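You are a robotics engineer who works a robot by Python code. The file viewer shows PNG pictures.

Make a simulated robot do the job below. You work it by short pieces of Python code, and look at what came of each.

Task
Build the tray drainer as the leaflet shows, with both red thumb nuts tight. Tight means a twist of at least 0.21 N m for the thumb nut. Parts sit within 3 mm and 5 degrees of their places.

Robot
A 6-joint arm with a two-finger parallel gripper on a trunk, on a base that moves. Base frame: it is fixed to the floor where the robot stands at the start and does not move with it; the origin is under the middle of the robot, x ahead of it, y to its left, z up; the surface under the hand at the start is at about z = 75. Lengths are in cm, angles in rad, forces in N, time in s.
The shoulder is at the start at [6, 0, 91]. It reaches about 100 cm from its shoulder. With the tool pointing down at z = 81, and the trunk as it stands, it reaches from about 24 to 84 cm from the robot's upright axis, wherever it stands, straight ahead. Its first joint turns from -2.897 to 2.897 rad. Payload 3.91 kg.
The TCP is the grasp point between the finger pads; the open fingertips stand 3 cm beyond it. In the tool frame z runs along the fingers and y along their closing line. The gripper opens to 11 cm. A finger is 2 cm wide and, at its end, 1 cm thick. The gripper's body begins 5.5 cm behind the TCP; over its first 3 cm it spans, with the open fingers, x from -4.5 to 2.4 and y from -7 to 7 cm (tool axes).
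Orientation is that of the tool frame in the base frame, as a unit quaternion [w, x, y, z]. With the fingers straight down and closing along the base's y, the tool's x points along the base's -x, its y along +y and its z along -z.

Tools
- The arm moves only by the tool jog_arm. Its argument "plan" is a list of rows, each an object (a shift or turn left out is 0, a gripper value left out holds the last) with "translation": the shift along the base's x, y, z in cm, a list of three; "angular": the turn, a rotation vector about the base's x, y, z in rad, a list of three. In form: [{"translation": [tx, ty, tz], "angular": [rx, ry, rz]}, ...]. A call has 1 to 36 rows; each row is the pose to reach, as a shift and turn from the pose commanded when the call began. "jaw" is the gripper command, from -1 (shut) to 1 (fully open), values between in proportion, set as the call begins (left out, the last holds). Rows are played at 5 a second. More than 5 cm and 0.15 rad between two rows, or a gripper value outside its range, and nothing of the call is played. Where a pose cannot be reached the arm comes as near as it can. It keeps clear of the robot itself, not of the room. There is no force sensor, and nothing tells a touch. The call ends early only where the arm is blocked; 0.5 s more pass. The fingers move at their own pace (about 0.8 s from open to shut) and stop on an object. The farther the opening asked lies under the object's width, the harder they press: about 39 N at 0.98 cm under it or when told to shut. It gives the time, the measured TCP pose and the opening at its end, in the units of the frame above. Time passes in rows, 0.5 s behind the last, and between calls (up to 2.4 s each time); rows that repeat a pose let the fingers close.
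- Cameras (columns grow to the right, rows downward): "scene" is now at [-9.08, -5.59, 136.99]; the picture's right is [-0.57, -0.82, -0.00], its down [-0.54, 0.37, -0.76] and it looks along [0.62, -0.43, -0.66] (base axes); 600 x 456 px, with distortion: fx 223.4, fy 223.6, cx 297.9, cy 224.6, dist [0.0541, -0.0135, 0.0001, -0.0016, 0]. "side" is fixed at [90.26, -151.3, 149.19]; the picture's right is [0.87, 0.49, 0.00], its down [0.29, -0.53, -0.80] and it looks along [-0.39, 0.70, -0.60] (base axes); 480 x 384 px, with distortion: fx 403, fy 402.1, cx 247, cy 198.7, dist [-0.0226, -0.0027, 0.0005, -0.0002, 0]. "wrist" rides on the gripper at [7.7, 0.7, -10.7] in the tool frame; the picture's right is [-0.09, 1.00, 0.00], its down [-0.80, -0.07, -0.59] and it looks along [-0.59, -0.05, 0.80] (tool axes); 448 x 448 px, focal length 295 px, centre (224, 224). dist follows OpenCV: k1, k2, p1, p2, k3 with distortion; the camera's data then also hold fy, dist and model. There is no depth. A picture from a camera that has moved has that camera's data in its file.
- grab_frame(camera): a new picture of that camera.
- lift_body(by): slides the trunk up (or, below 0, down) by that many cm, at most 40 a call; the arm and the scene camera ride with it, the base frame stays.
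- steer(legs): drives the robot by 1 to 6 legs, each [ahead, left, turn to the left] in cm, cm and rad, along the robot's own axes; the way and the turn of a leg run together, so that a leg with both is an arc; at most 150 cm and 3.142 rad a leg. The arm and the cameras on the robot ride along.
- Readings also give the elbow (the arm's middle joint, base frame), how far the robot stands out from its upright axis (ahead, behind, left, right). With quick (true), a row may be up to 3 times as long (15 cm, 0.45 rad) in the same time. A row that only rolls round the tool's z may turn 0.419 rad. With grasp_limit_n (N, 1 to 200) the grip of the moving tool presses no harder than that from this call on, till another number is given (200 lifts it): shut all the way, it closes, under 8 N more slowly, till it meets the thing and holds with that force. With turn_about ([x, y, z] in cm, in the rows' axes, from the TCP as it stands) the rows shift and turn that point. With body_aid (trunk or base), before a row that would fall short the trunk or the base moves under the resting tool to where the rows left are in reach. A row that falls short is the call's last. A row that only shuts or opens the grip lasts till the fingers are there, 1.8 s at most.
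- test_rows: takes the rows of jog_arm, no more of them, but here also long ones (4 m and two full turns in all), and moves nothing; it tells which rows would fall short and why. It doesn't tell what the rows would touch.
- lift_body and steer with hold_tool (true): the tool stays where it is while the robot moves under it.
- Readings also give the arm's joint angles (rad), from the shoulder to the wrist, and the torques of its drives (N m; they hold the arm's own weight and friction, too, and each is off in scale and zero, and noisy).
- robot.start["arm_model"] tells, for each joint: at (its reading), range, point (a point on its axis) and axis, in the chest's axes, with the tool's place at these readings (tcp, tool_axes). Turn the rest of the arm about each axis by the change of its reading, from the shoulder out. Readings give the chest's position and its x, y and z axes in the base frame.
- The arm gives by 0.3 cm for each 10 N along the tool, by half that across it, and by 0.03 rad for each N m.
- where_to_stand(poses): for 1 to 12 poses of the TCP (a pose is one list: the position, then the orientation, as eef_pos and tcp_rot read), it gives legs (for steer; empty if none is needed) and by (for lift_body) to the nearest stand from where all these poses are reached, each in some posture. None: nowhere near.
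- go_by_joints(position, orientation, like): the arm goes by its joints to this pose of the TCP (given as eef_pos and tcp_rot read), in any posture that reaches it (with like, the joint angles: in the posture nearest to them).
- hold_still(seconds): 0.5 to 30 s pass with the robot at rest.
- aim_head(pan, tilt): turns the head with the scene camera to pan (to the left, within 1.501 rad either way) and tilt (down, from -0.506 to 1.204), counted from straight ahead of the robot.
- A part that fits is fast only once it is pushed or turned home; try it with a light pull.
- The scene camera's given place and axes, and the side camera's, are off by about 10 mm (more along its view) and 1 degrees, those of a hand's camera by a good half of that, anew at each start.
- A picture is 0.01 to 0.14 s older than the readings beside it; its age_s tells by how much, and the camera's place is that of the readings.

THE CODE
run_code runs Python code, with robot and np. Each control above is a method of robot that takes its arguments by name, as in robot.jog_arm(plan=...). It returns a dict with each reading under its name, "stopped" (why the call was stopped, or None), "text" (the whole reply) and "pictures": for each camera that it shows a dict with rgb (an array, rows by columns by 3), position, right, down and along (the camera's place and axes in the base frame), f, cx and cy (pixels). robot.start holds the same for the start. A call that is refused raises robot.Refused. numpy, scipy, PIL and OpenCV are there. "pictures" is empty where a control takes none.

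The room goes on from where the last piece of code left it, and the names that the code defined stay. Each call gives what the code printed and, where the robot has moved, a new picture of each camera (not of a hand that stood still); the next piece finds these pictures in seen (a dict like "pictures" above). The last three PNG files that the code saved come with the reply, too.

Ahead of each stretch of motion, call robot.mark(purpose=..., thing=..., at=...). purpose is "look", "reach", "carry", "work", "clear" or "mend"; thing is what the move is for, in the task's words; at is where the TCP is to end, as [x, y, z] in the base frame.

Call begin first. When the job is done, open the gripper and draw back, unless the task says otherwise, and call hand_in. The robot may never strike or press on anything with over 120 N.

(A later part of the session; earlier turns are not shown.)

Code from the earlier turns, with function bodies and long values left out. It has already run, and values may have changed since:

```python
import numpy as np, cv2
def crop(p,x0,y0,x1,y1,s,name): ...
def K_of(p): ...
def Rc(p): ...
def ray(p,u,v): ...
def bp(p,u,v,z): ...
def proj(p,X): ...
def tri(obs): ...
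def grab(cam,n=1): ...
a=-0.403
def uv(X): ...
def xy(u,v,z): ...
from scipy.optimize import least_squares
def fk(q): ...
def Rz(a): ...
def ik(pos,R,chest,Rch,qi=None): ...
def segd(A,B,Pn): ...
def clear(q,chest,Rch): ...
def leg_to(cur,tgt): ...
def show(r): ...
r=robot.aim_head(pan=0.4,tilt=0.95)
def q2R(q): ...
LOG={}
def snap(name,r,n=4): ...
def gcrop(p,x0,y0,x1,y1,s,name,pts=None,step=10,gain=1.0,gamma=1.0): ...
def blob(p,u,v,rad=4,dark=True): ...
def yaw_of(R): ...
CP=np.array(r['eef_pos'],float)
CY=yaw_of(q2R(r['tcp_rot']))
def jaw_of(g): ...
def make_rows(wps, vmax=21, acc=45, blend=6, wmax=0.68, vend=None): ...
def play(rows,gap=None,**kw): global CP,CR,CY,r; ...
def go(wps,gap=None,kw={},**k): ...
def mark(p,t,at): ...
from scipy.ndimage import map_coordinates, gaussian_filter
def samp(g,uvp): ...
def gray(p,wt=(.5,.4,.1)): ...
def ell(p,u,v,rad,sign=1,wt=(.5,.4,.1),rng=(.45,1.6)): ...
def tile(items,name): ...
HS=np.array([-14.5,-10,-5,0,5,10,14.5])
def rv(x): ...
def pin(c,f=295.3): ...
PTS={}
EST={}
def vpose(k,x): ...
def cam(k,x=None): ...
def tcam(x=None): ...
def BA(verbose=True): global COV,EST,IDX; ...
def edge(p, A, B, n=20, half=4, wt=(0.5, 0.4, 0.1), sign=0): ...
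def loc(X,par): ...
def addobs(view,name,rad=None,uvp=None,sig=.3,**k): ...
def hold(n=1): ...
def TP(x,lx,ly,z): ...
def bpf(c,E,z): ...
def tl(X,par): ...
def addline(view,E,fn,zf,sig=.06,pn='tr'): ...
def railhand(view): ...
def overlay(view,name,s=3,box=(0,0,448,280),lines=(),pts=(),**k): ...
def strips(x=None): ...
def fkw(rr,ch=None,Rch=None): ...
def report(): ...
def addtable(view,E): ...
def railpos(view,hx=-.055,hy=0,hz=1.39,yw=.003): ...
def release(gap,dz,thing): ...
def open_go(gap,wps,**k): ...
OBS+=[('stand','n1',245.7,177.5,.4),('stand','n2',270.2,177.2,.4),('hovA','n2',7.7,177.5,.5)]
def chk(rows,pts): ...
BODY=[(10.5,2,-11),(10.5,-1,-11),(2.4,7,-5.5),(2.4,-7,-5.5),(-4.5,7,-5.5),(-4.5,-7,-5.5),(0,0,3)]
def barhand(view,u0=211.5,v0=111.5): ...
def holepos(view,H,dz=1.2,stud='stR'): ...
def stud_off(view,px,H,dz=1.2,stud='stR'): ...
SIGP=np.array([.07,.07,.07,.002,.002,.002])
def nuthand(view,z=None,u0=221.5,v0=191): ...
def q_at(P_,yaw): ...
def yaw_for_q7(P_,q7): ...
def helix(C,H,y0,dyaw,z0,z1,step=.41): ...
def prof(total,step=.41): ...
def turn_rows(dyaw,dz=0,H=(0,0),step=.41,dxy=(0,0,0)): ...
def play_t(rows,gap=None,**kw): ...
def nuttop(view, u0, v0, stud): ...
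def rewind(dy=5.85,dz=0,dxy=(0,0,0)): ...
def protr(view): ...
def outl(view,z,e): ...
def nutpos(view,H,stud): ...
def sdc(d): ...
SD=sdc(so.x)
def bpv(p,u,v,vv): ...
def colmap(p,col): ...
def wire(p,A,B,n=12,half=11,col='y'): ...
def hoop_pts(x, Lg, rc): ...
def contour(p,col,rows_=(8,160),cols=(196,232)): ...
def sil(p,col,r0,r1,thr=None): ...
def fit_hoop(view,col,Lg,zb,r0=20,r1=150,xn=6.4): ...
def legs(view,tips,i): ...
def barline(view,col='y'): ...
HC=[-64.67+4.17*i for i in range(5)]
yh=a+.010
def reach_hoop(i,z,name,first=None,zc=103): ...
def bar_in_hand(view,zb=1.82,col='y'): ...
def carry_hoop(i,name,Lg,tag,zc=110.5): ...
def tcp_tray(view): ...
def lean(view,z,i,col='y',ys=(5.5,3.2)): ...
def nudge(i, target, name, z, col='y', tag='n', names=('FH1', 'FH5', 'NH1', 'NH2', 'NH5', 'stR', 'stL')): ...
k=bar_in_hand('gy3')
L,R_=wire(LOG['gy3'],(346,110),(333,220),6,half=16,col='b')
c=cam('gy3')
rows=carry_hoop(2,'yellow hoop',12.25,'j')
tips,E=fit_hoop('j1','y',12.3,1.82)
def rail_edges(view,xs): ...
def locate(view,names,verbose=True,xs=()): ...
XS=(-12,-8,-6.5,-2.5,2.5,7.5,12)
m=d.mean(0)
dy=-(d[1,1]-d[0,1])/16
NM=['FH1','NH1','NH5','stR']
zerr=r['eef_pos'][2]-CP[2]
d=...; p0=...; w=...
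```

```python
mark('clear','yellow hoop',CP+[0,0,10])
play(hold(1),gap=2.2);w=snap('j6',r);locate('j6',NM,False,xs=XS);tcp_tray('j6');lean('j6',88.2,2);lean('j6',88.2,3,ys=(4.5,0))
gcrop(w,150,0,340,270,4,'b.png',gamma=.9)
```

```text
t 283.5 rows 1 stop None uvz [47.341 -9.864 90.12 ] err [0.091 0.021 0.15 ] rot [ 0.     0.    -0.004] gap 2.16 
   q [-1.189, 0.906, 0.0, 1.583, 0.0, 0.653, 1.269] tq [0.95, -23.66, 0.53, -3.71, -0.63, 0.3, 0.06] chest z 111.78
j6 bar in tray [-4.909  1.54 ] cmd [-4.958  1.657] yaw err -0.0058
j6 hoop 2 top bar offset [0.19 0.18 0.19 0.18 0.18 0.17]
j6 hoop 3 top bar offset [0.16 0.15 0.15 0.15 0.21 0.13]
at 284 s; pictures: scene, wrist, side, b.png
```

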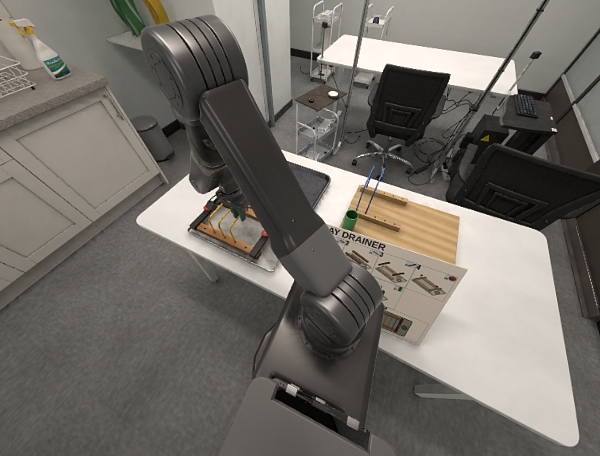

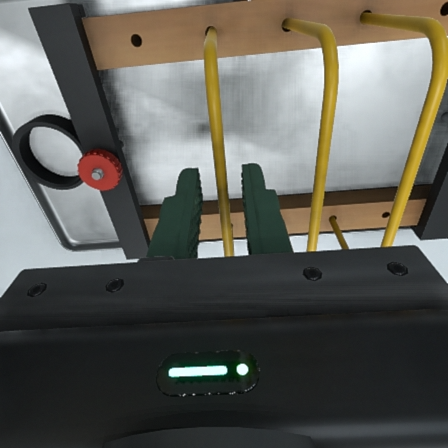

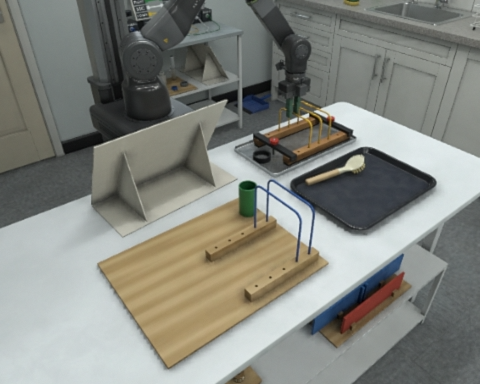

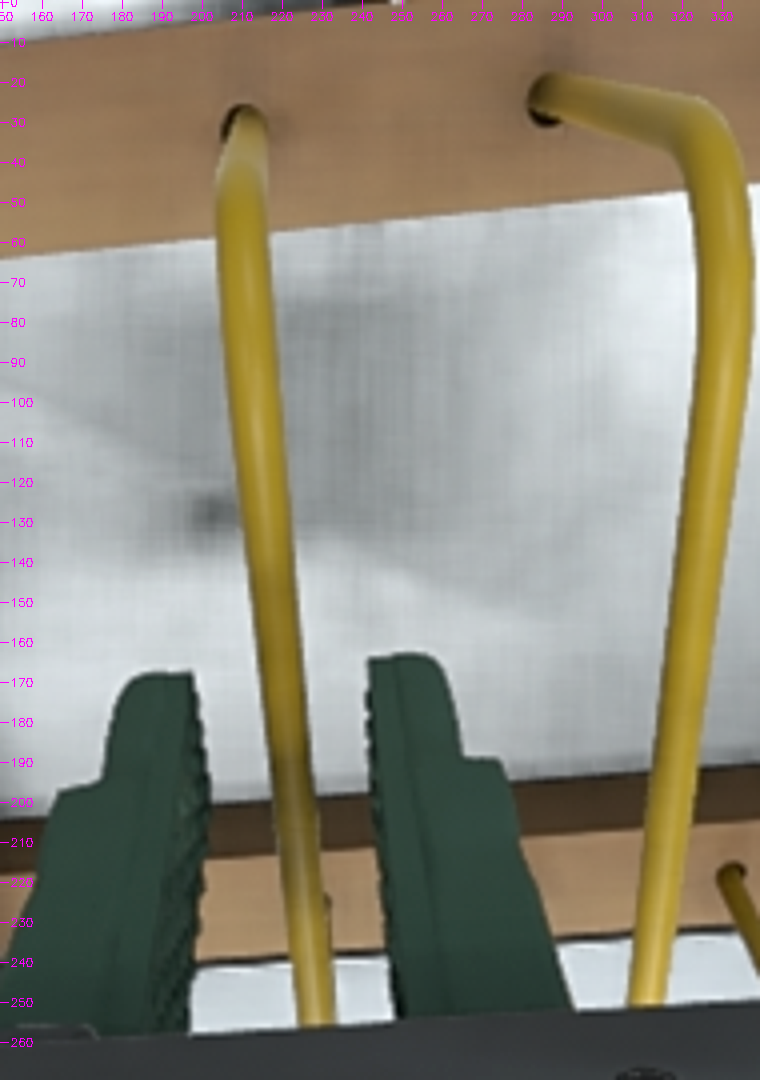

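```python
rows=reach_hoop(4,94.8,'blue hoop',zc=104);print([np.round(uv(w_[:3]),1) for w_ in rows[-8:]])
play(rows,gap=2.2)
w=snap('gb1',r);k=bar_in_hand('gb1',col='b')
L,R_=wire(w,*proj(cam('gb1'),[xy(82,-52.2,93),xy(86,-52.2,93)]),6,half=14,col='b');c=cam('gb1')
for z in (92.9,93.1): print(z,np.array([uv(x)[1] for x in (bpf(c,L,z)+bpf(c,R_,z))/2]),'own at',uv(w['tcp'])[1]+k[1])
gcrop(w,0,0,448,280,3,'a.png',gamma=.8,step=20)
```

```text
22 14.8
[array([ 78.6, -40.3, 104. ]), array([ 81.3, -43.4, 104. ]), array([ 83.8, -46.2, 103.7]), array([ 85.2, -47.8, 102.2]), array([ 85.4, -48. ,  99.6]), array([ 85.4, -48. ,  97. ]), array([ 85.4, -48. ,  95.4]), array([ 85.4, -48. ,  94.8])]
t 288.8 rows 22 stop None uvz [ 85.393 -47.865  94.96 ] err [-0.007  0.125  0.16 ] rot [ 0.003  0.004 -0.008] gap 2.16 
   q [-0.145, 0.963, 0.0, 1.225, 0.003, 0.955, 0.213] tq [0.97, -26.45, 0.53, -6.16, -0.78, 0.42, 0.07] chest z 111.75
gb1 bar: slope 0.0001, y at grasp -0.072, px width 11.16
92.9 [-52.194 -52.191 -52.192 -52.193 -52.186 -52.178] own at -47.93730740276787
93.1 [-52.12  -52.117 -52.118 -52.119 -52.112 -52.104] own at -47.93730740276787
at 289 s; pictures: scene, wrist, side, a.png
```

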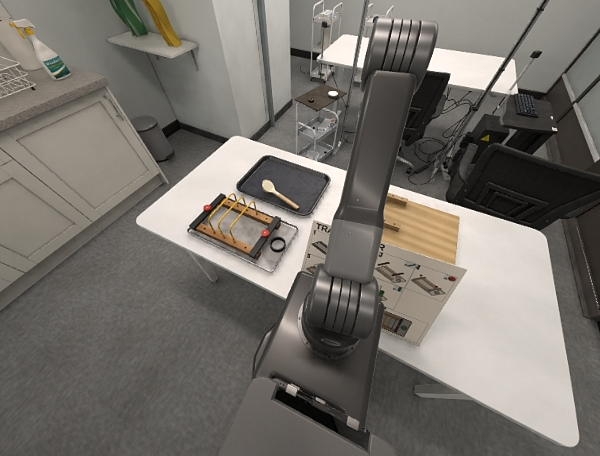

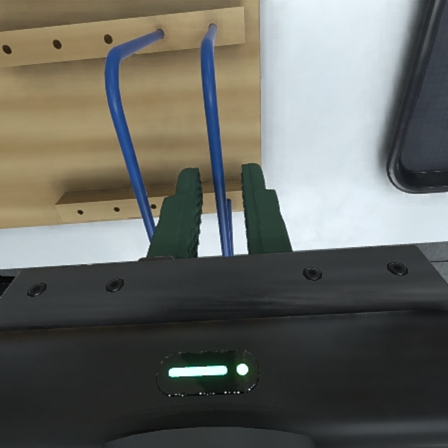

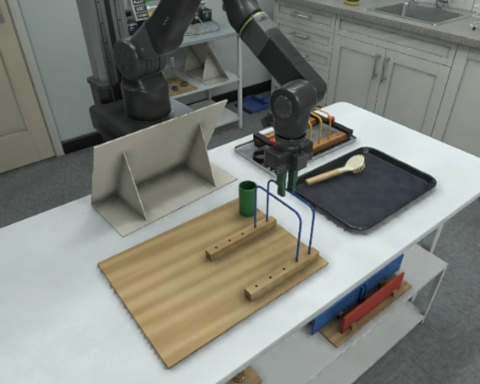

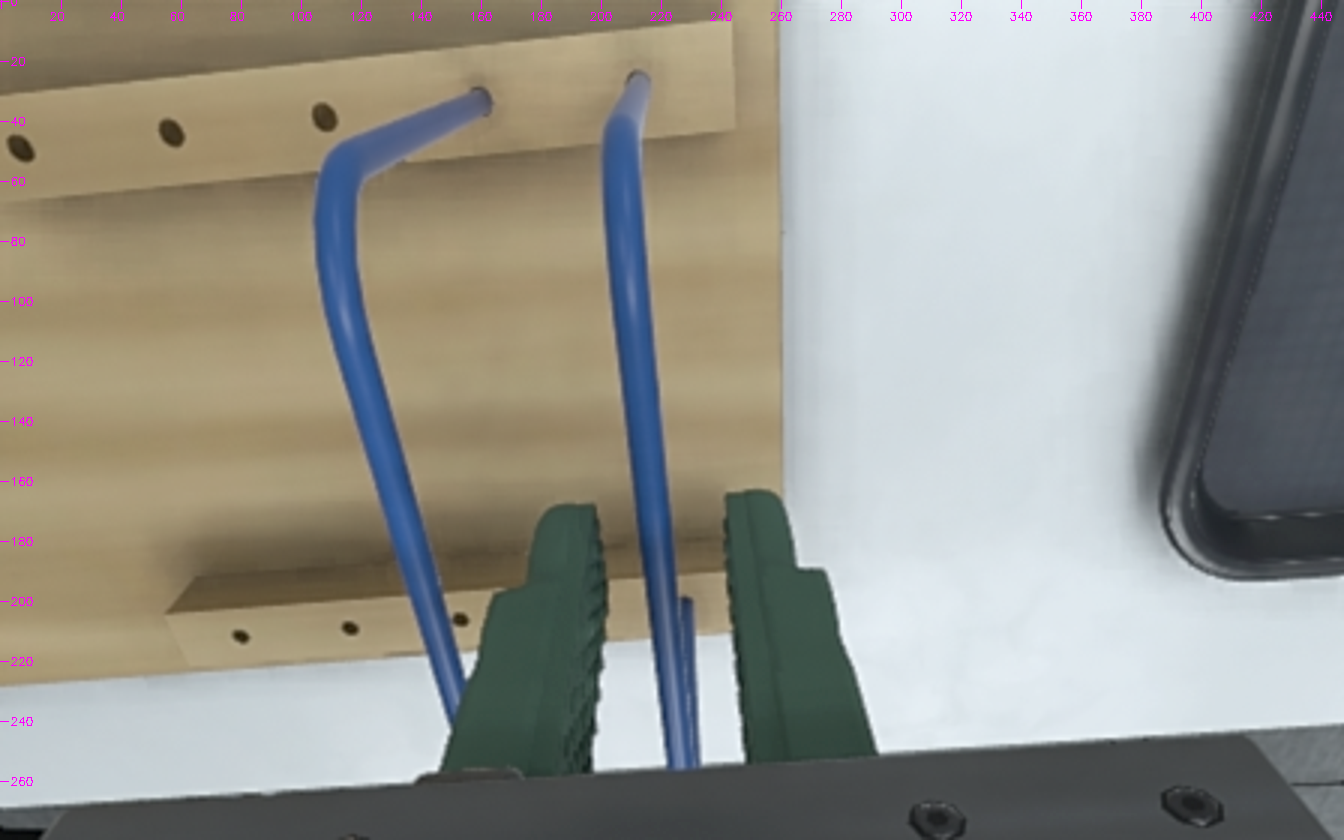

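```python
rows=carry_hoop(5,'blue hoop',17.25,'k',zc=112.5);rows[:,3]=np.where(np.arange(len(rows))>8,rows[:,3]-.003,rows[:,3]);print([np.round(uv(w_[:3]),1) for w_ in rows])
T=tl(rows[:,:3],EST['tr']);bad=(T[:,0]<8.5)&(T[:,0]>-8)&(rows[:,2]-19.1<90.3);assert not bad.any()
play(rows);w=snap('k1',r);overlay('k1','a.png',pts=[PTS[s+'H%d'%i](EST) for i in range(7) for s in 'NF'],gamma=.8)
tips,E=fit_hoop('k1','b',17.25,1.85,r0=12);gcrop(w,190,10,240,160,7,'b.png',pts=E)
```

```text
t 289.6 rows 1 stop None uvz [ 85.241 -47.789  94.87 ] err [-0.159  0.201  0.07 ] rot [0.005 0.003 0.003] gap 0.5 
   q [-0.147, 0.963, 0.0, 1.225, 0.003, 0.955, 0.208] tq [0.99, -26.74, 0.56, -6.24, -0.8, 0.41, 0.03] chest z 111.75
27 17.4
[array([ 85.4, -48. ,  95.6]), array([ 85.4, -48. ,  97.4]), array([ 85.4, -48. ,  99.6]), array([ 85.4, -48. , 103.4]), array([ 85.4, -48. , 107.4]), array([ 85.1, -47.7, 110.8]), array([ 83.8, -46.2, 112.6]), array([ 81.4, -43.5, 112.8]), array([ 78.6, -40.4, 112.7]), array([ 76. , -37.3, 112.6]), array([ 73.6, -34.1, 112.5]), array([ 71.3, -30.7, 112.4]), array([ 69.2, -27.3, 112.3]), array([ 67.1, -23.8, 112.1]), array([ 65.2, -20.2, 112. ]), array([ 63.3, -16.6, 111.8]), array([ 61.4, -13. , 111.7]), array([ 59.5,  -9.4, 111.6]), array([ 57.6,  -5.8, 111.4]), array([ 55.7,  -2.2, 111.3]), array([ 53.8,   1.3, 111. ]), array([ 52.1,   3.8, 109.4]), array([ 51.2,   4.9, 106.9]), array([ 50.6,   5. , 104.6]), array([ 50.2,   5. , 102.3]), array([ 49.9,   5. , 100.6]), array([ 49.8,   5. , 100. ])]
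t 296.2 rows 27 stop None uvz [ 49.651   5.09  100.08 ] err [-0.149  0.067  0.11 ] rot [ 0.     0.002 -0.001] gap 0.5 
   q [-1.223, 0.972, 0.0, 1.025, 0.003, 1.143, 1.293] tq [1.07, -27.83, 0.5, -7.56, -0.88, 0.46, 0.05] chest z 111.88
k1 n 117 rms 0.16 [ 6.4365 -0.0035  1.8598  0.0134 -0.0079  0.0019  2.1294  0.2823] 
 tips [ 6.3   -0.222 19.159 -9.699 -0.252 19.032]
at 296 s; pictures: scene, wrist, side, a.png, b.png
```

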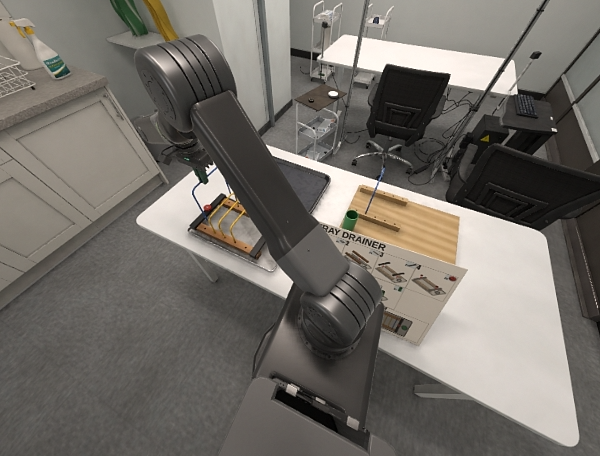

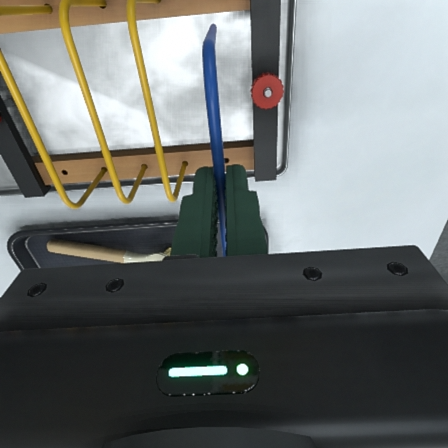

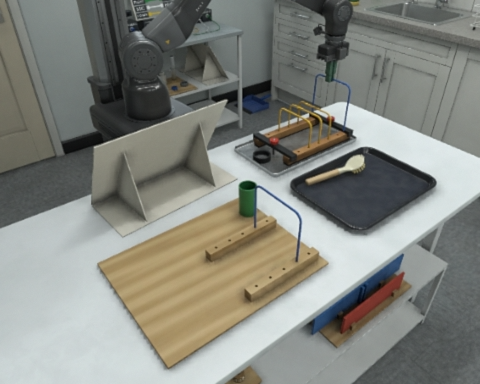

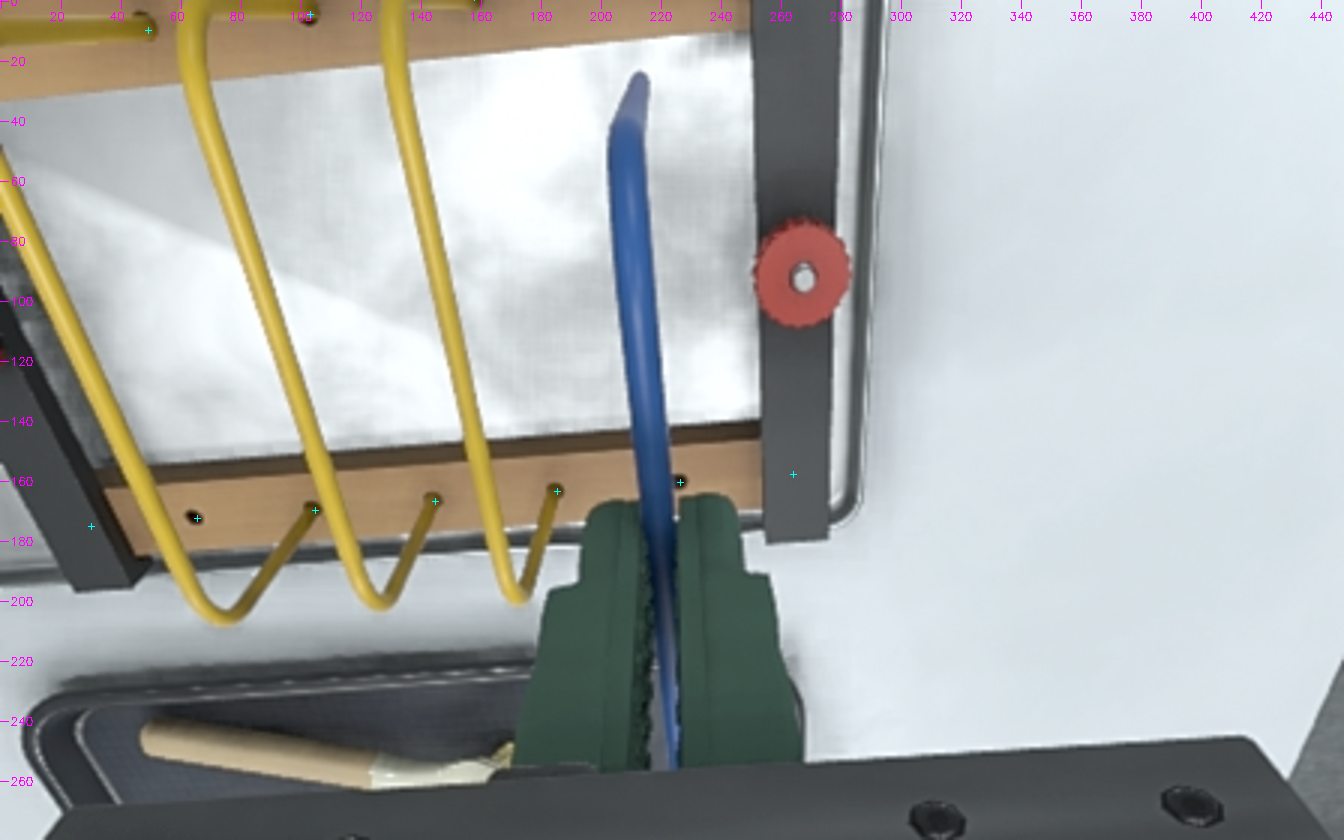

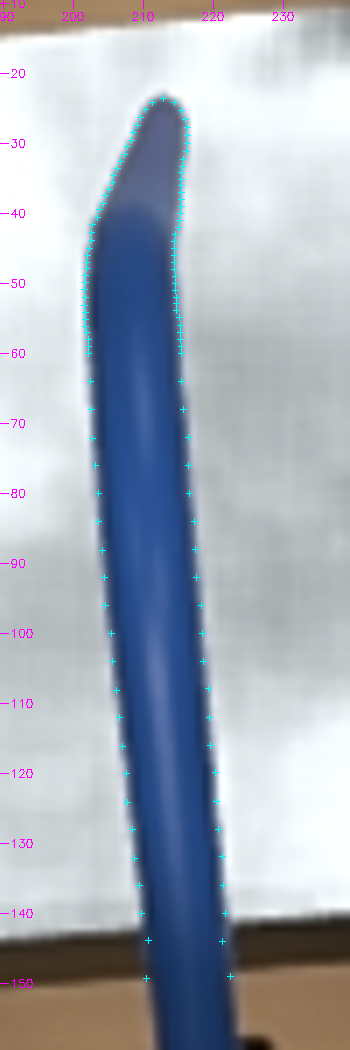

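```python
XS2=(-12,-7.5,-2,3,7.5,8.5,11.5,12.5)
locate('k1',['FH1','stL'],xs=XS2);d=legs('k1',tips,5);tcp_tray('k1')
for i in (2,3,4): lean('k1',88.2,i,ys=(3,-2))
m=d.mean(0);dy=-(d[1,1]-d[0,1])/16;print('yaw fix',dy)
p0=CP-xy(m[0]+.02,m[1]+.03,0)
assert abs(m[1])<.4 and abs(dy)<.02
go([(p0+[0,0,-1.1],CY+dy+.002),(p0+[0,0,-(m[2]-.5)],CY+dy+.002,4)],vmax=8,blend=.6)
w=snap('k2',r);NM=['FH1','NH1','stL'];locate('k2',NM,xs=XS2);d=legs('k2',tips,5);tcp_tray('k2')
gcrop(w,195,12,230,67,12,'b.png',gamma=.9,step=5,pts=proj(cam('k2'),PTS['NH5'](EST)))
```

```text
resid {'FH1': [0.0, -0.1], 'stL': [0.0, 0.0]} [ 0.02  0.03  0.03  0.    0.   -0.   -0.    0.11 -0.03  0.   -0.01  0.    0.05 -0.05 -0.02] 
   pose fix [ 0.069  0.037 -0.035] [ 0.358 -0.954  1.466]
tips - holes (near, far) [ 2.472 -0.179  2.381] [ 2.504 -0.113  2.489]
k1 bar in tray [10.055 -0.809] cmd [ 9.95  -0.891] yaw err 0.0040
k1 hoop 2 top bar offset [-0.06 -0.05 -0.06 -0.07 -0.07 -0.1 ]
k1 hoop 3 top bar offset [0.23 0.22 0.22 0.22 0.22 0.13]
k1 hoop 4 top bar offset [-0.31 -0.31 -0.3  -0.3  -0.31 -0.4 ]
yaw fix -0.004112991560432112
t 297.3 rows 4 stop None uvz [47.293  5.215 98.15 ] err [0.001 0.077 0.115] rot [0.    0.002 0.002] gap 0.5 
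   q [-1.26, 0.981, 0.0, 1.066, 0.003, 1.091, 1.33] tq [0.9, -27.59, 0.6, -6.96, -0.82, 0.31, 0.06] chest z 111.88
   resid {'FH1': [0.0, 0.1], 'stL': [0.1, -0.3]} [-0.    0.03  0.03  0.    0.    0.    0.   -0.1   0.04 -0.   -0.01] 
   pose fix [ 0.016  0.028 -0.019] [ 0.442 -0.429  0.357]
tips - holes (near, far) [ 0.051 -0.058  0.471] [ 0.083 -0.01   0.57 ]
k2 bar in tray [10.17   1.603] cmd [10.065  1.618] yaw err 0.0029
at 297 s; pictures: scene, wrist, side, b.png
```

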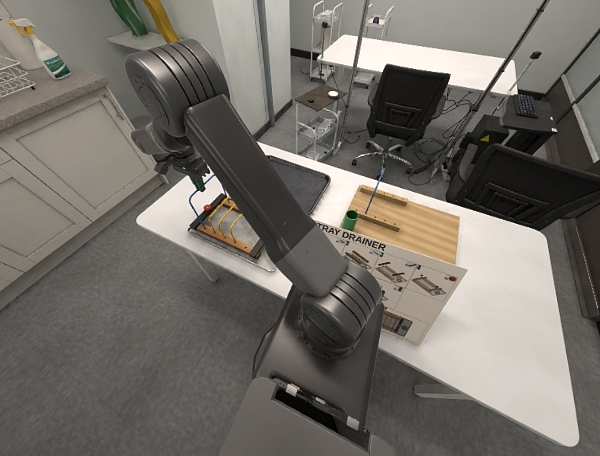

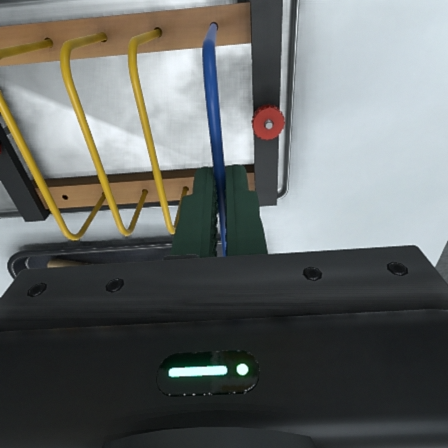

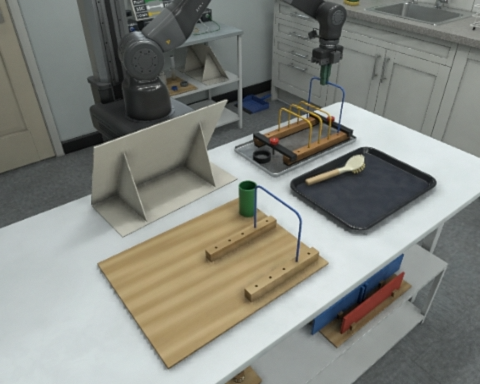

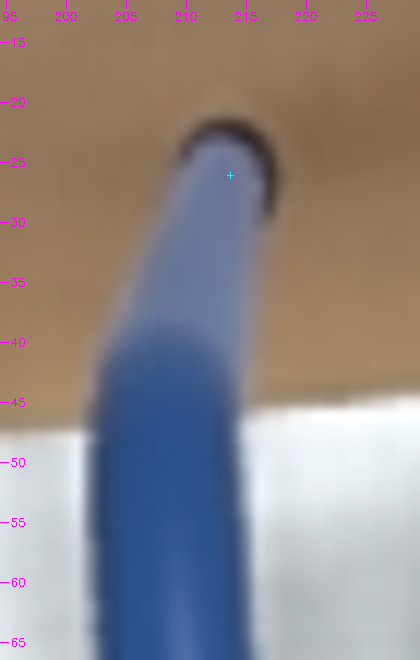

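```python
def insert(i,tag,name,NM,xs,zseat,col,du=0,dv=0,dyaw=0):
    mark('work',name,np.r_[CP[:2],zseat])
    go([(CP+xy(du,dv,-1.4),CY+dyaw)],vmax=3)
    snap(tag+'3',r);locate(tag+'3',NM,xs=xs);d=legs(tag+'3',tips,i);b=tcp_tray(tag+'3');bar_in_hand(tag+'2',col=col);bar_in_hand(tag+'3',col=col)
    if r['eef_pos'][2]-CP[2]<.35 and d[:,2].max()<-.6:
        sh=np.clip(.05-d[:,1].mean(),-.1,.12);print('shift',sh);p0=CP+xy(0,sh,0)
        go([(np.r_[p0[:2],zseat+.3],CY),(np.r_[p0[:2],zseat-.25],CY,2)],vmax=3,blend=.15)
        snap(tag+'4',r);locate(tag+'4',NM,xs=xs);d=legs(tag+'4',tips,i);b=tcp_tray(tag+'4')
insert(5,'k','blue hoop',NM,XS2,76.05+19.1,'b',du=-.05,dv=.02)
```

```text
t 298.2 rows 3 stop None uvz [47.392  5.29  96.6  ] err [ 0.15   0.131 -0.035] rot [0.    0.002 0.002] gap 0.5 
   q [-1.26, 1.004, 0.0, 1.072, 0.003, 1.066, 1.33] tq [1.37, -28.05, 0.52, -6.92, -0.82, 0.3, 0.04] chest z 111.88
   resid {'FH1': [-0.0, 0.1], 'stL': [0.1, -0.3]} [-0.02  0.   -0.01  0.   -0.01 -0.02 -0.02  0.01 -0.03  0.03  0.02] 
   pose fix [-0.07  -0.009  0.032] [-0.516  0.659  0.164]
tips - holes (near, far) [ 0.051 -0.045 -1.024] [ 0.083  0.001 -0.935]
k3 bar in tray [10.205  1.592] cmd [10.085  1.668] yaw err 0.0027
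k2 bar: slope 0.0046, y at grasp -0.008, px width 11.04
k3 bar: slope 0.0051, y at grasp -0.010, px width 11.07
shift 0.0720352241000678
t 299.4 rows 4 stop None uvz [47.254  5.383 94.95 ] err [0.012 0.153 0.05 ] rot [ 0.001  0.004 -0.   ] gap 0.5 
   q [-1.262, 1.03, 0.0, 1.072, 0.003, 1.042, 1.332] tq [1.13, -28.51, 0.6, -6.72, -0.84, 0.21, 0.02] chest z 111.88
   resid {'FH1': [-0.0, 0.0], 'stL': [0.1, -0.4]} [ 0.02  0.01 -0.   -0.01 -0.01  0.   -0.01  0.04 -0.02  0.03  0.01] 
   pose fix [0.022 0.    0.039] [-1.317 -0.36   1.936]
tips - holes (near, far) [-0.008  0.046 -2.662] [ 0.024  0.088 -2.585]
k4 bar in tray [10.307  1.639] cmd [10.157  1.668] yaw err 0.0025
at 299 s; pictures: scene, wrist, side
```

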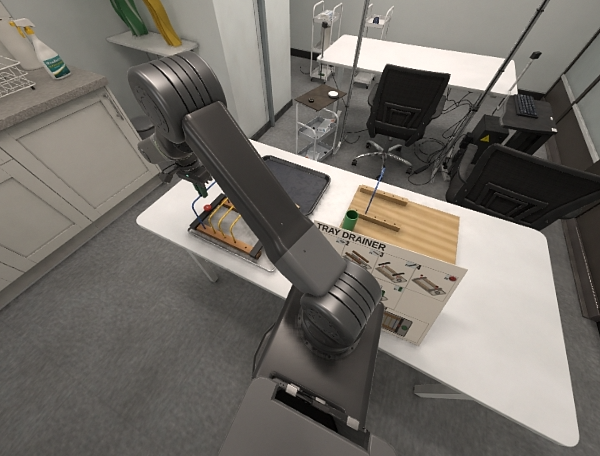

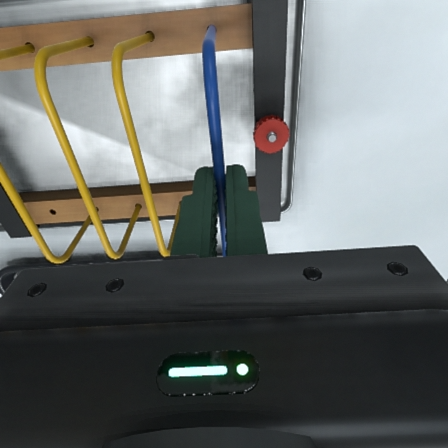

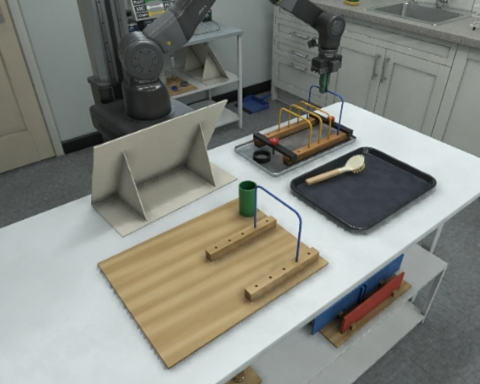

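```python
go([(CP+xy(0,-.03,-.4),CY)],vmax=2)
snap('k5',r);locate('k5',NM,xs=XS2);d=legs('k5',tips,5);b=tcp_tray('k5');bar_in_hand('k5',col='b')
s=grab('side',8);gcrop(s,265,70,365,165,10,'a.png',pts=proj(SD,[TP(EST,HS[5],y,93.1) for y in (-5,0,5)]))
```

```text
t 300.2 rows 2 stop None uvz [47.265  5.334 94.94 ] err [0.023 0.133 0.44 ] rot [0.005 0.003 0.002] gap 0.5 
   q [-1.262, 1.03, 0.0, 1.073, 0.005, 1.037, 1.33] tq [0.37, -22.41, 0.61, -4.69, -0.35, 0.43, 0.07] chest z 111.9
   resid {'FH1': [-0.1, 0.1], 'stL': [0.1, -0.4]} [ 0.01 -0.01  0.01 -0.   -0.01  0.01  0.   -0.01  0.    0.02  0.03] 
   pose fix [ 0.021 -0.004  0.046] [-1.183 -0.434  0.642]
tips - holes (near, far) [-0.014  0.065 -2.662] [ 0.018  0.117 -2.597]
k5 bar in tray [10.26   1.631] cmd [10.127  1.668] yaw err 0.0031
k5 bar: slope 0.0048, y at grasp -0.007, px width 11.07
at 300 s; pictures: scene, wrist, side, a.png
```

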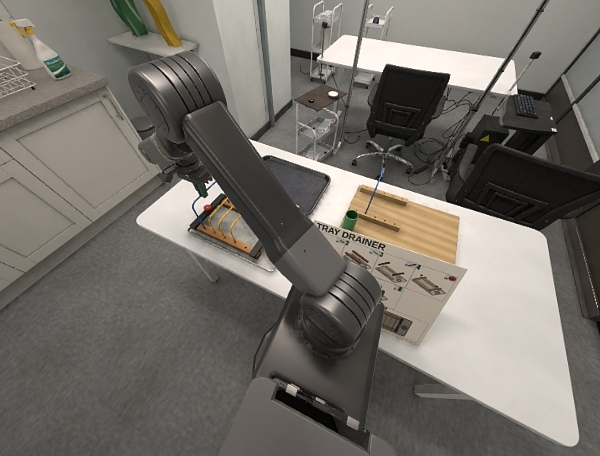

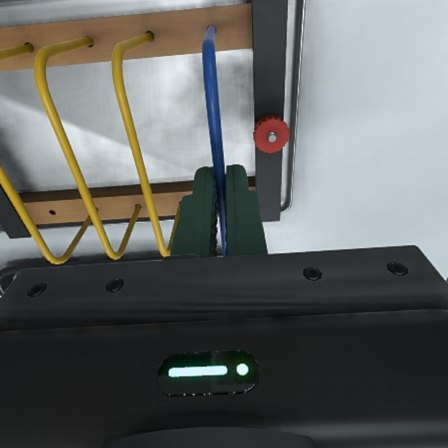

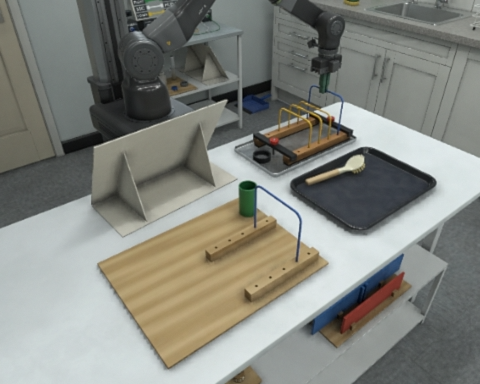

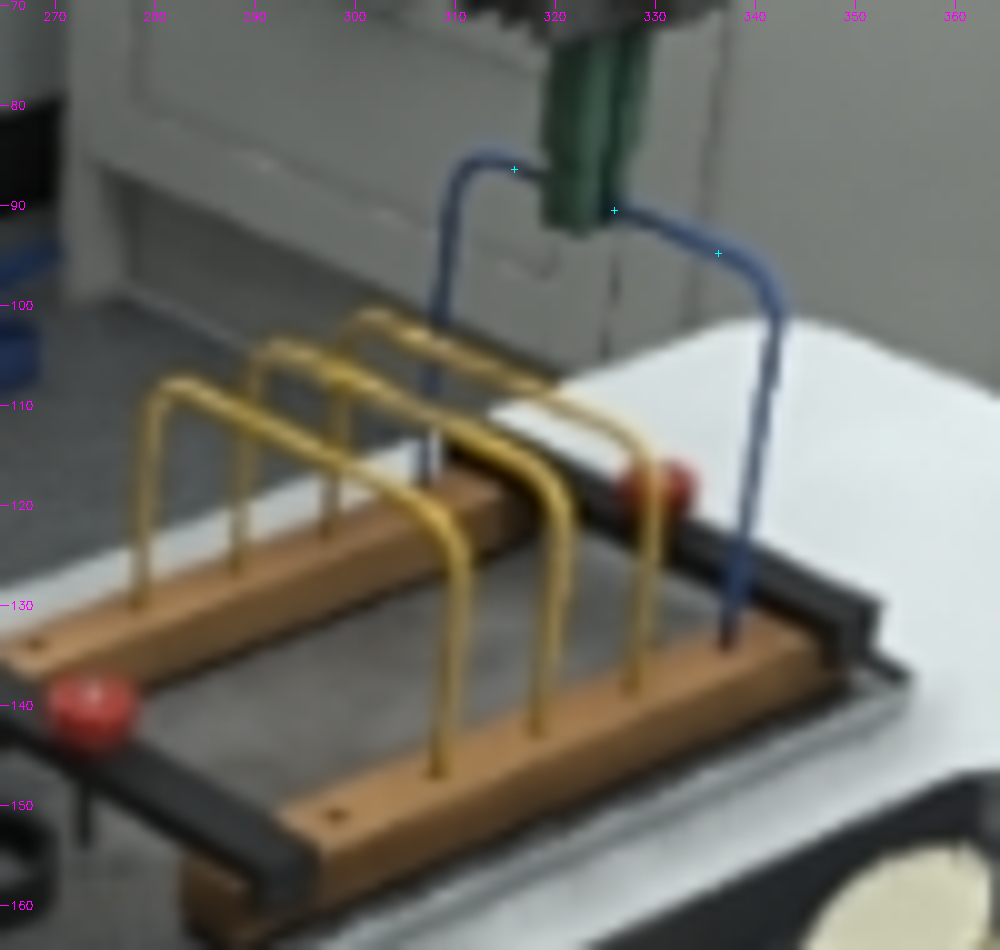

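```python
mark('clear','blue hoop',CP+[0,0,10])
play(np.array([np.r_[CP+[0,0,.25],CY]]))
play(hold(1),gap=2.2);w=snap('k6',r);locate('k6',NM,False,xs=XS2);tcp_tray('k6');lean('k6',93.1,5,'b')
for i in (2,3,4): lean('k6',88.2,i,ys=(1,-3))
gcrop(w,0,0,340,270,4,'b.png',gamma=.9)
```

```text
t 300.7 rows 1 stop None uvz [47.374  5.282 95.02 ] err [0.132 0.081 0.27 ] rot [0.005 0.003 0.002] gap 0.5 
   q [-1.262, 1.028, 0.0, 1.077, 0.003, 1.035, 1.33] tq [0.06, -26.79, 0.68, -6.48, -0.77, 0.53, 0.11] chest z 111.87
t 301.5 rows 1 stop None uvz [47.162  5.192 94.95 ] err [-0.08  -0.009  0.2  ] rot [0.003 0.004 0.004] gap 2.15 
   q [-1.262, 1.03, 0.0, 1.077, 0.003, 1.035, 1.332] tq [1.02, -28.14, 0.59, -6.85, -0.84, 0.47, 0.07] chest z 111.88
k6 bar in tray [10.156  1.694] cmd [10.127  1.668] yaw err 0.0050
k6 hoop 5 top bar offset [0.19 0.19 0.19 0.2  0.2  0.2 ]
k6 hoop 2 top bar offset [-0.35 -0.08 -0.02 -0.1  -0.09 -0.1 ]
k6 hoop 3 top bar offset [ 0.21  0.2   0.1   0.18  0.07 -0.55]
k6 hoop 4 top bar offset [-0.33 -0.34 -0.44 -0.36 -0.36 -0.41]
at 302 s; pictures: scene, wrist, side, b.png
```

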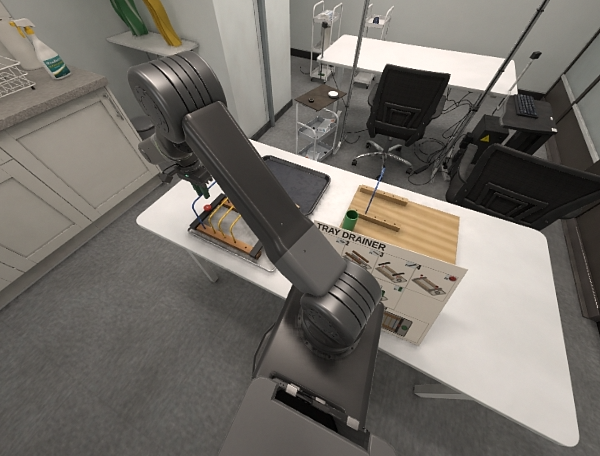

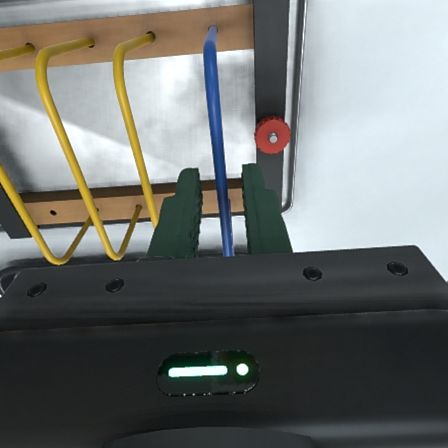

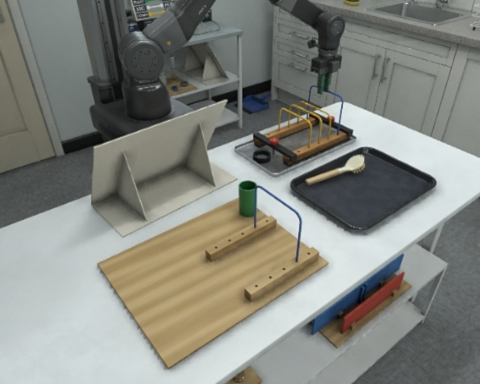

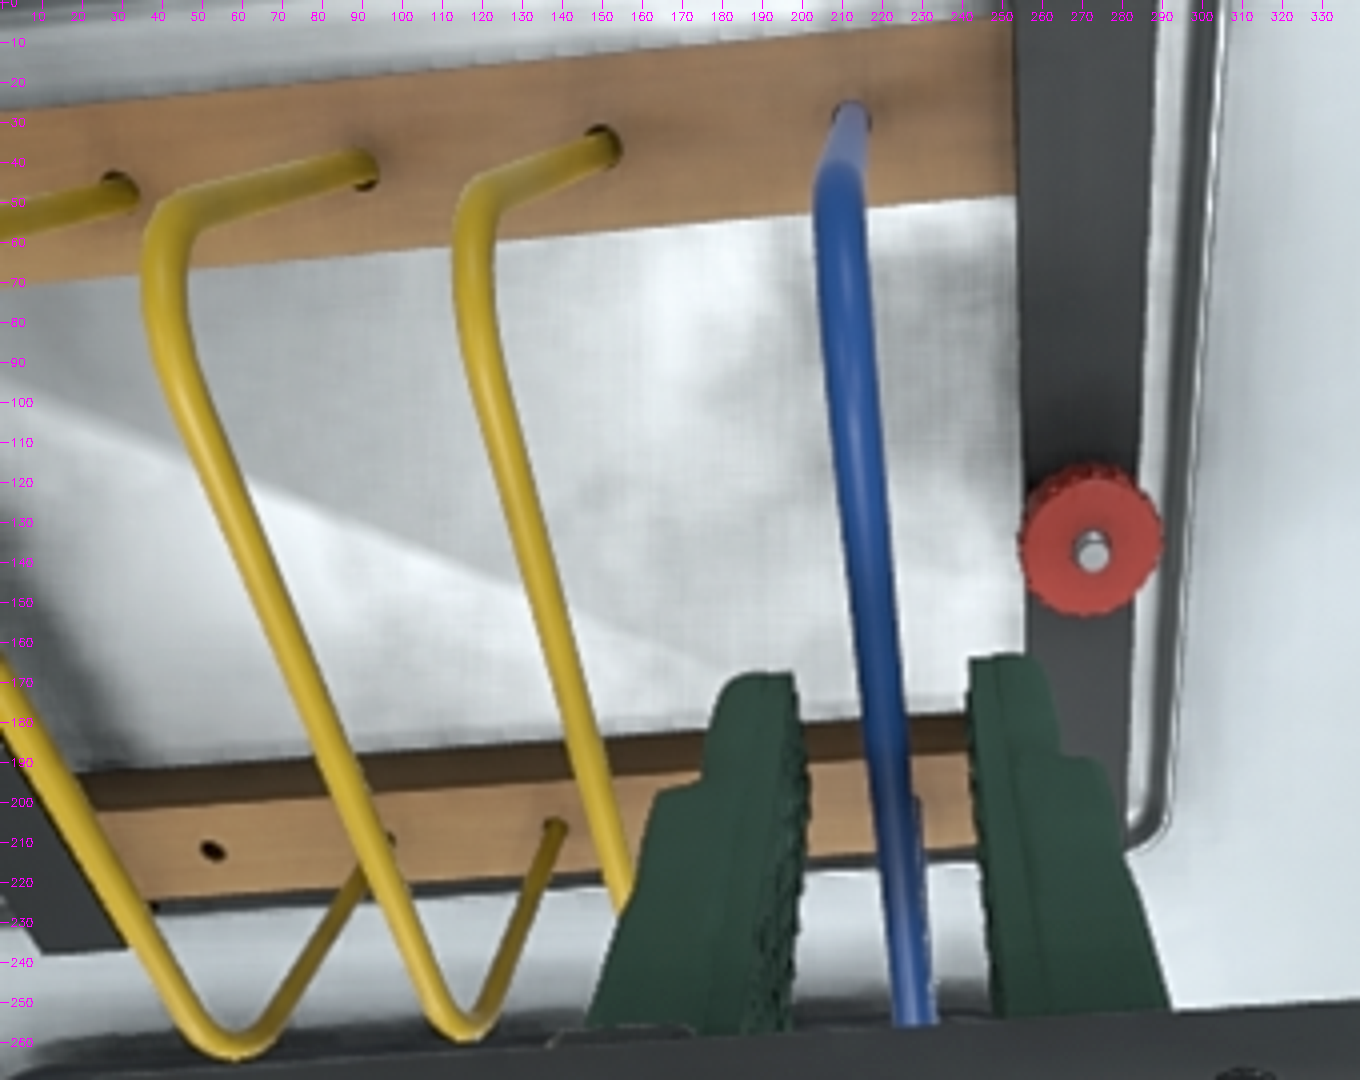

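```python
import inspect
print(uv(CP),CY-a,HC)
```

```text
[47.242  5.201 94.75 ] 0.0007184464725450423 [-64.67, -60.5, -56.33, -52.160000000000004, -47.99]
at 302 s; pictures: none, as the robot has not moved
```

```python
def savepng(name,img):
    from PIL import Image
    Image.fromarray(np.ascontiguousarray(img)).save(name)
sc=grab('scene',3);sd=grab('side',3);wr=grab('wrist',2)
import cv2
savepng('a_scene.png',cv2.resize(sc['rgb'],None,fx=2,fy=2,interpolation=cv2.INTER_CUBIC))
savepng('a_side.png',cv2.resize(sd['rgb'],None,fx=2.5,fy=2.5,interpolation=cv2.INTER_CUBIC))
savepng('a_wrist.png',cv2.resize(wr['rgb'],None,fx=2,fy=2,interpolation=cv2.INTER_CUBIC))
print(yh-a, BODY, HS, list(LOG.keys()))
```

```text
0.010000000000000009 [(10.5, 2, -11), (10.5, -1, -11), (2.4, 7, -5.5), (2.4, -7, -5.5), (-4.5, 7, -5.5), (-4.5, -7, -5.5), (0, 0, 3)] [-14.5 -10.   -5.    0.    5.   10.   14.5] ['stand', 'hovA', 'grA', 'clA', 't1', 'start', 't2', 't3', 't4', 't5', 'grB', 'clB', 't6', 't7', 't8', 'gr1', 'cl1', 'u1', 'u2', 'u3', 'gr2', 'cl2', 'u4', 'u5', 'u6', 'u7', 'gn1', 'cn1', 'v1', 'v2', 'v3', 'v4', 'v5', 'v6', 'v7', 'v8', 'v9', 'v10', 'v11', 'v12', 'v13', 'v14', 'v15', 'v16', 'v17', 'v18', 'v19', 'v20', 'v21', 'v22', 'v23', 'gn2', 'cn2', 'x1', 'x2', 'x3', 'x4', 'xo0', 'xe0', 'xo1', 'xe1', 'xo2', 'xe2', 'x5', 'x6', 'x7', 'y0', 'gy1', 'cy1', 'ly1', 'h1', 'h2', 'h3', 'h4', 'h5', 'h6', 'h7', 'h8', 'h9', 'h10', 'h11', 'gy2', 'ic', 'i1', 'i2', 'i3', 'i4', 'i5', 'i6', 'i7', 'i8', 'gy3', 'jc', 'j1', 'j2', 'j3', 'j4', 'j6', 'gb1', 'kc', 'k1', 'k2', 'k3', 'k4', 'k5', 'k6']
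at 302 s; pictures: a_scene.png, a_side.png, a_wrist.png
```

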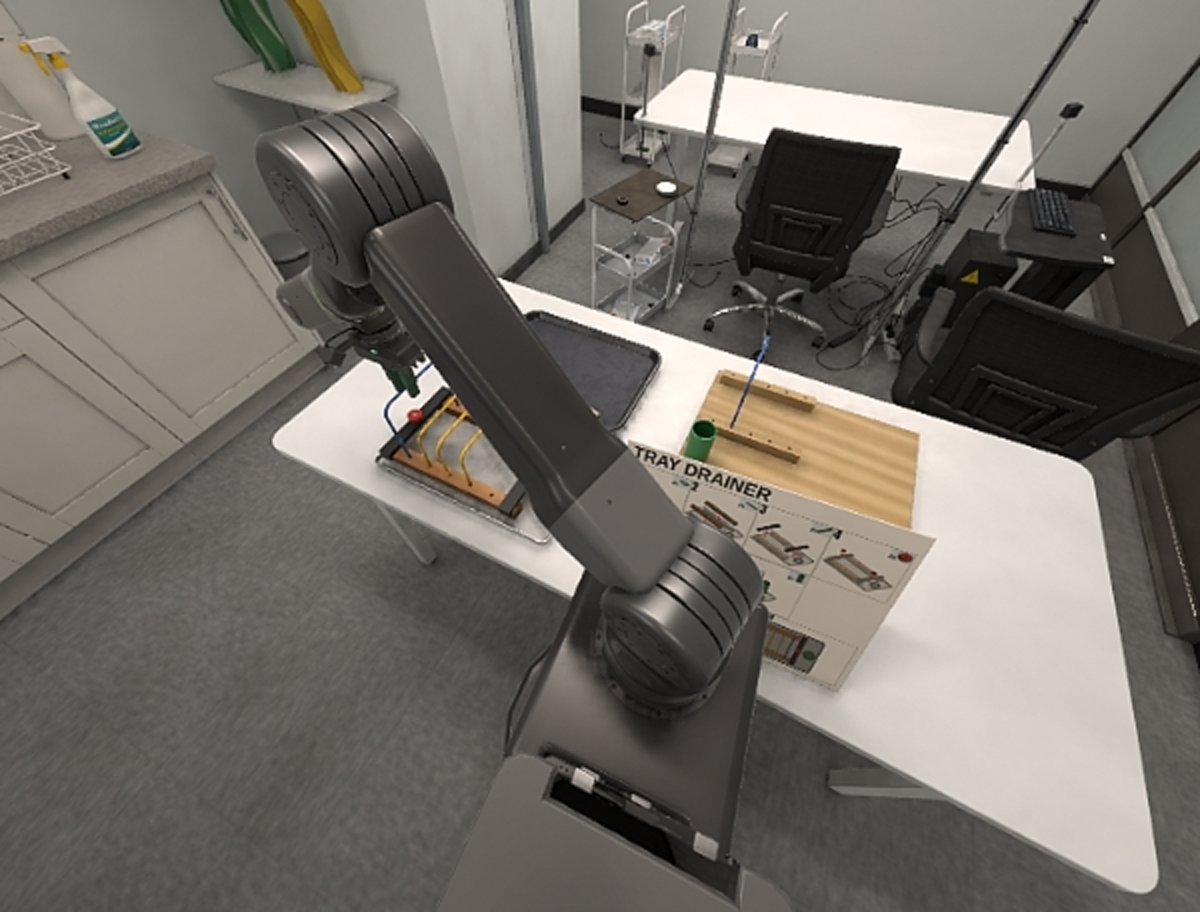

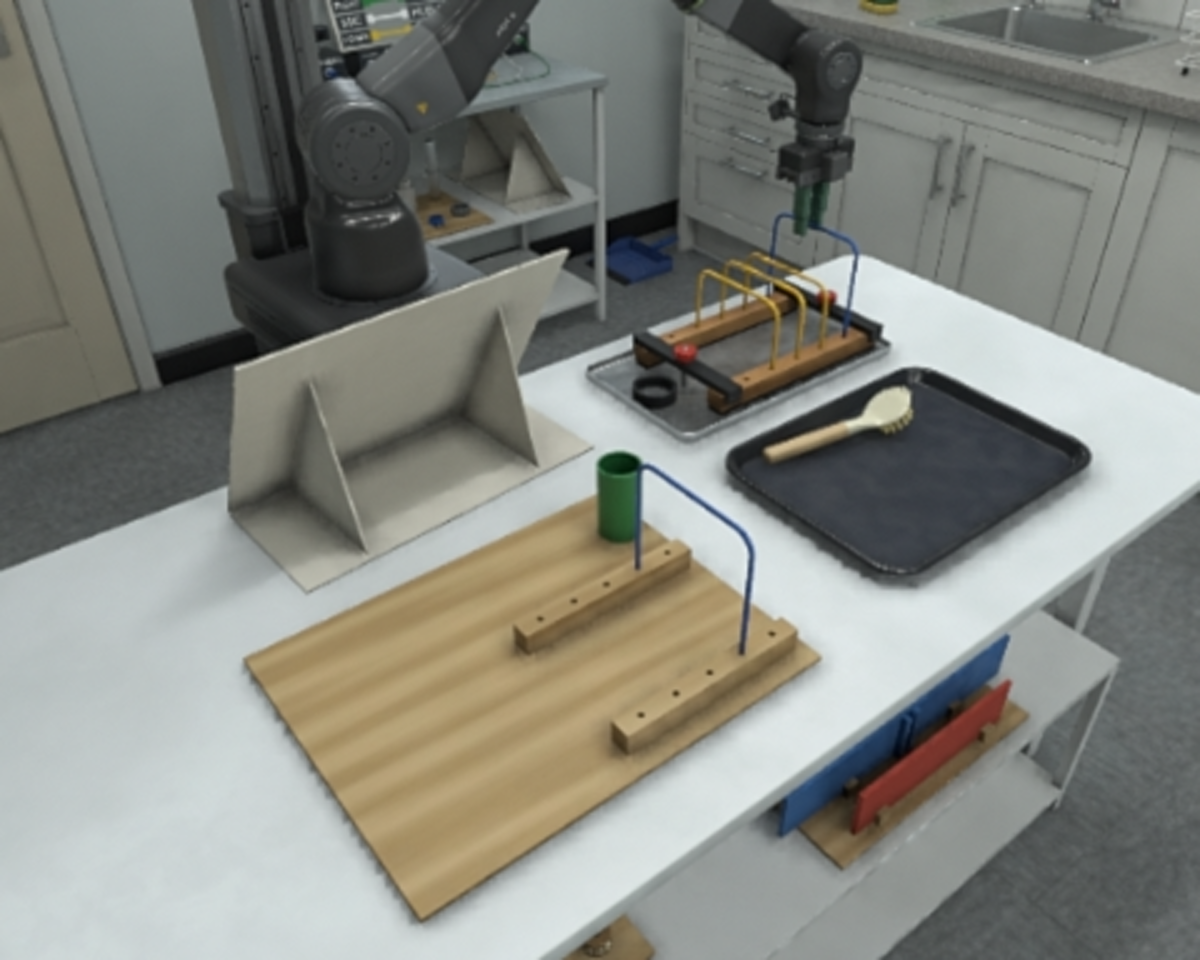

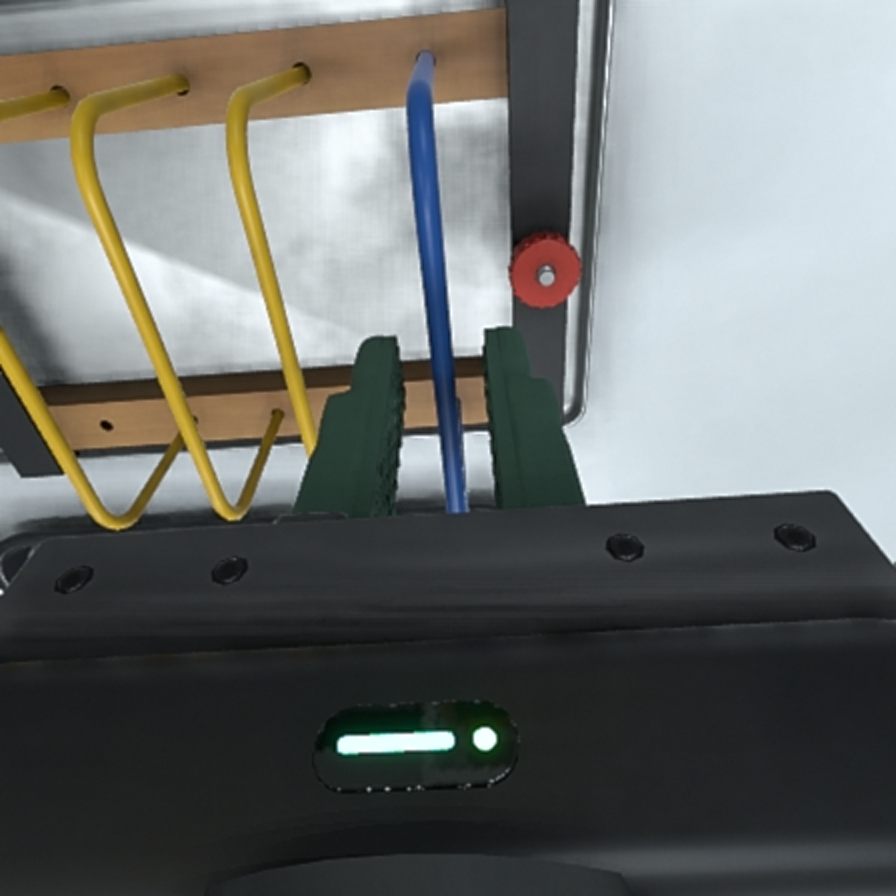

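```python
rows=reach_hoop(3,94.8,'blue hoop',zc=104)
print(np.array([np.r_[uv(w[:3]),w[3]-a] for w in rows]).round(2)[:8])
play(rows,gap=2.2);snap('gb2',r);k=bar_in_hand('gb2',col='b');k1=bar_in_hand('gb1',col='b')
savepng('a_wrist.png',cv2.resize(LOG['gb2']['rgb'],None,fx=2,fy=2,interpolation=cv2.INTER_CUBIC))
```

```text
24 17.8
[[ 47.24   5.2   95.63   0.  ]
 [ 47.26   5.17  98.26   0.  ]
 [ 47.9    4.18 101.25   0.  ]
 [ 49.52   1.69 102.6    0.  ]
 [ 51.77  -1.78 102.77   0.  ]
 [ 54.02  -5.26 102.91   0.  ]
 [ 56.28  -8.74 103.05   0.  ]
 [ 58.53 -12.22 103.18   0.  ]]
t 307.5 rows 24 stop None uvz [ 85.42  -52.137  94.87 ] err [0.02  0.023 0.07 ] rot [ 0.005  0.003 -0.006] gap 2.15 
   q [-0.075, 0.958, 0.0, 1.234, 0.0, 0.951, 0.145] tq [0.36, -25.79, 0.66, -5.71, -0.77, 0.35, 0.13] chest z 111.76
gb2 bar: slope -0.0003, y at grasp 0.045, px width 11.16
gb1 bar: slope 0.0001, y at grasp -0.072, px width 11.16
at 307 s; pictures: scene, wrist, side, a_wrist.png
```

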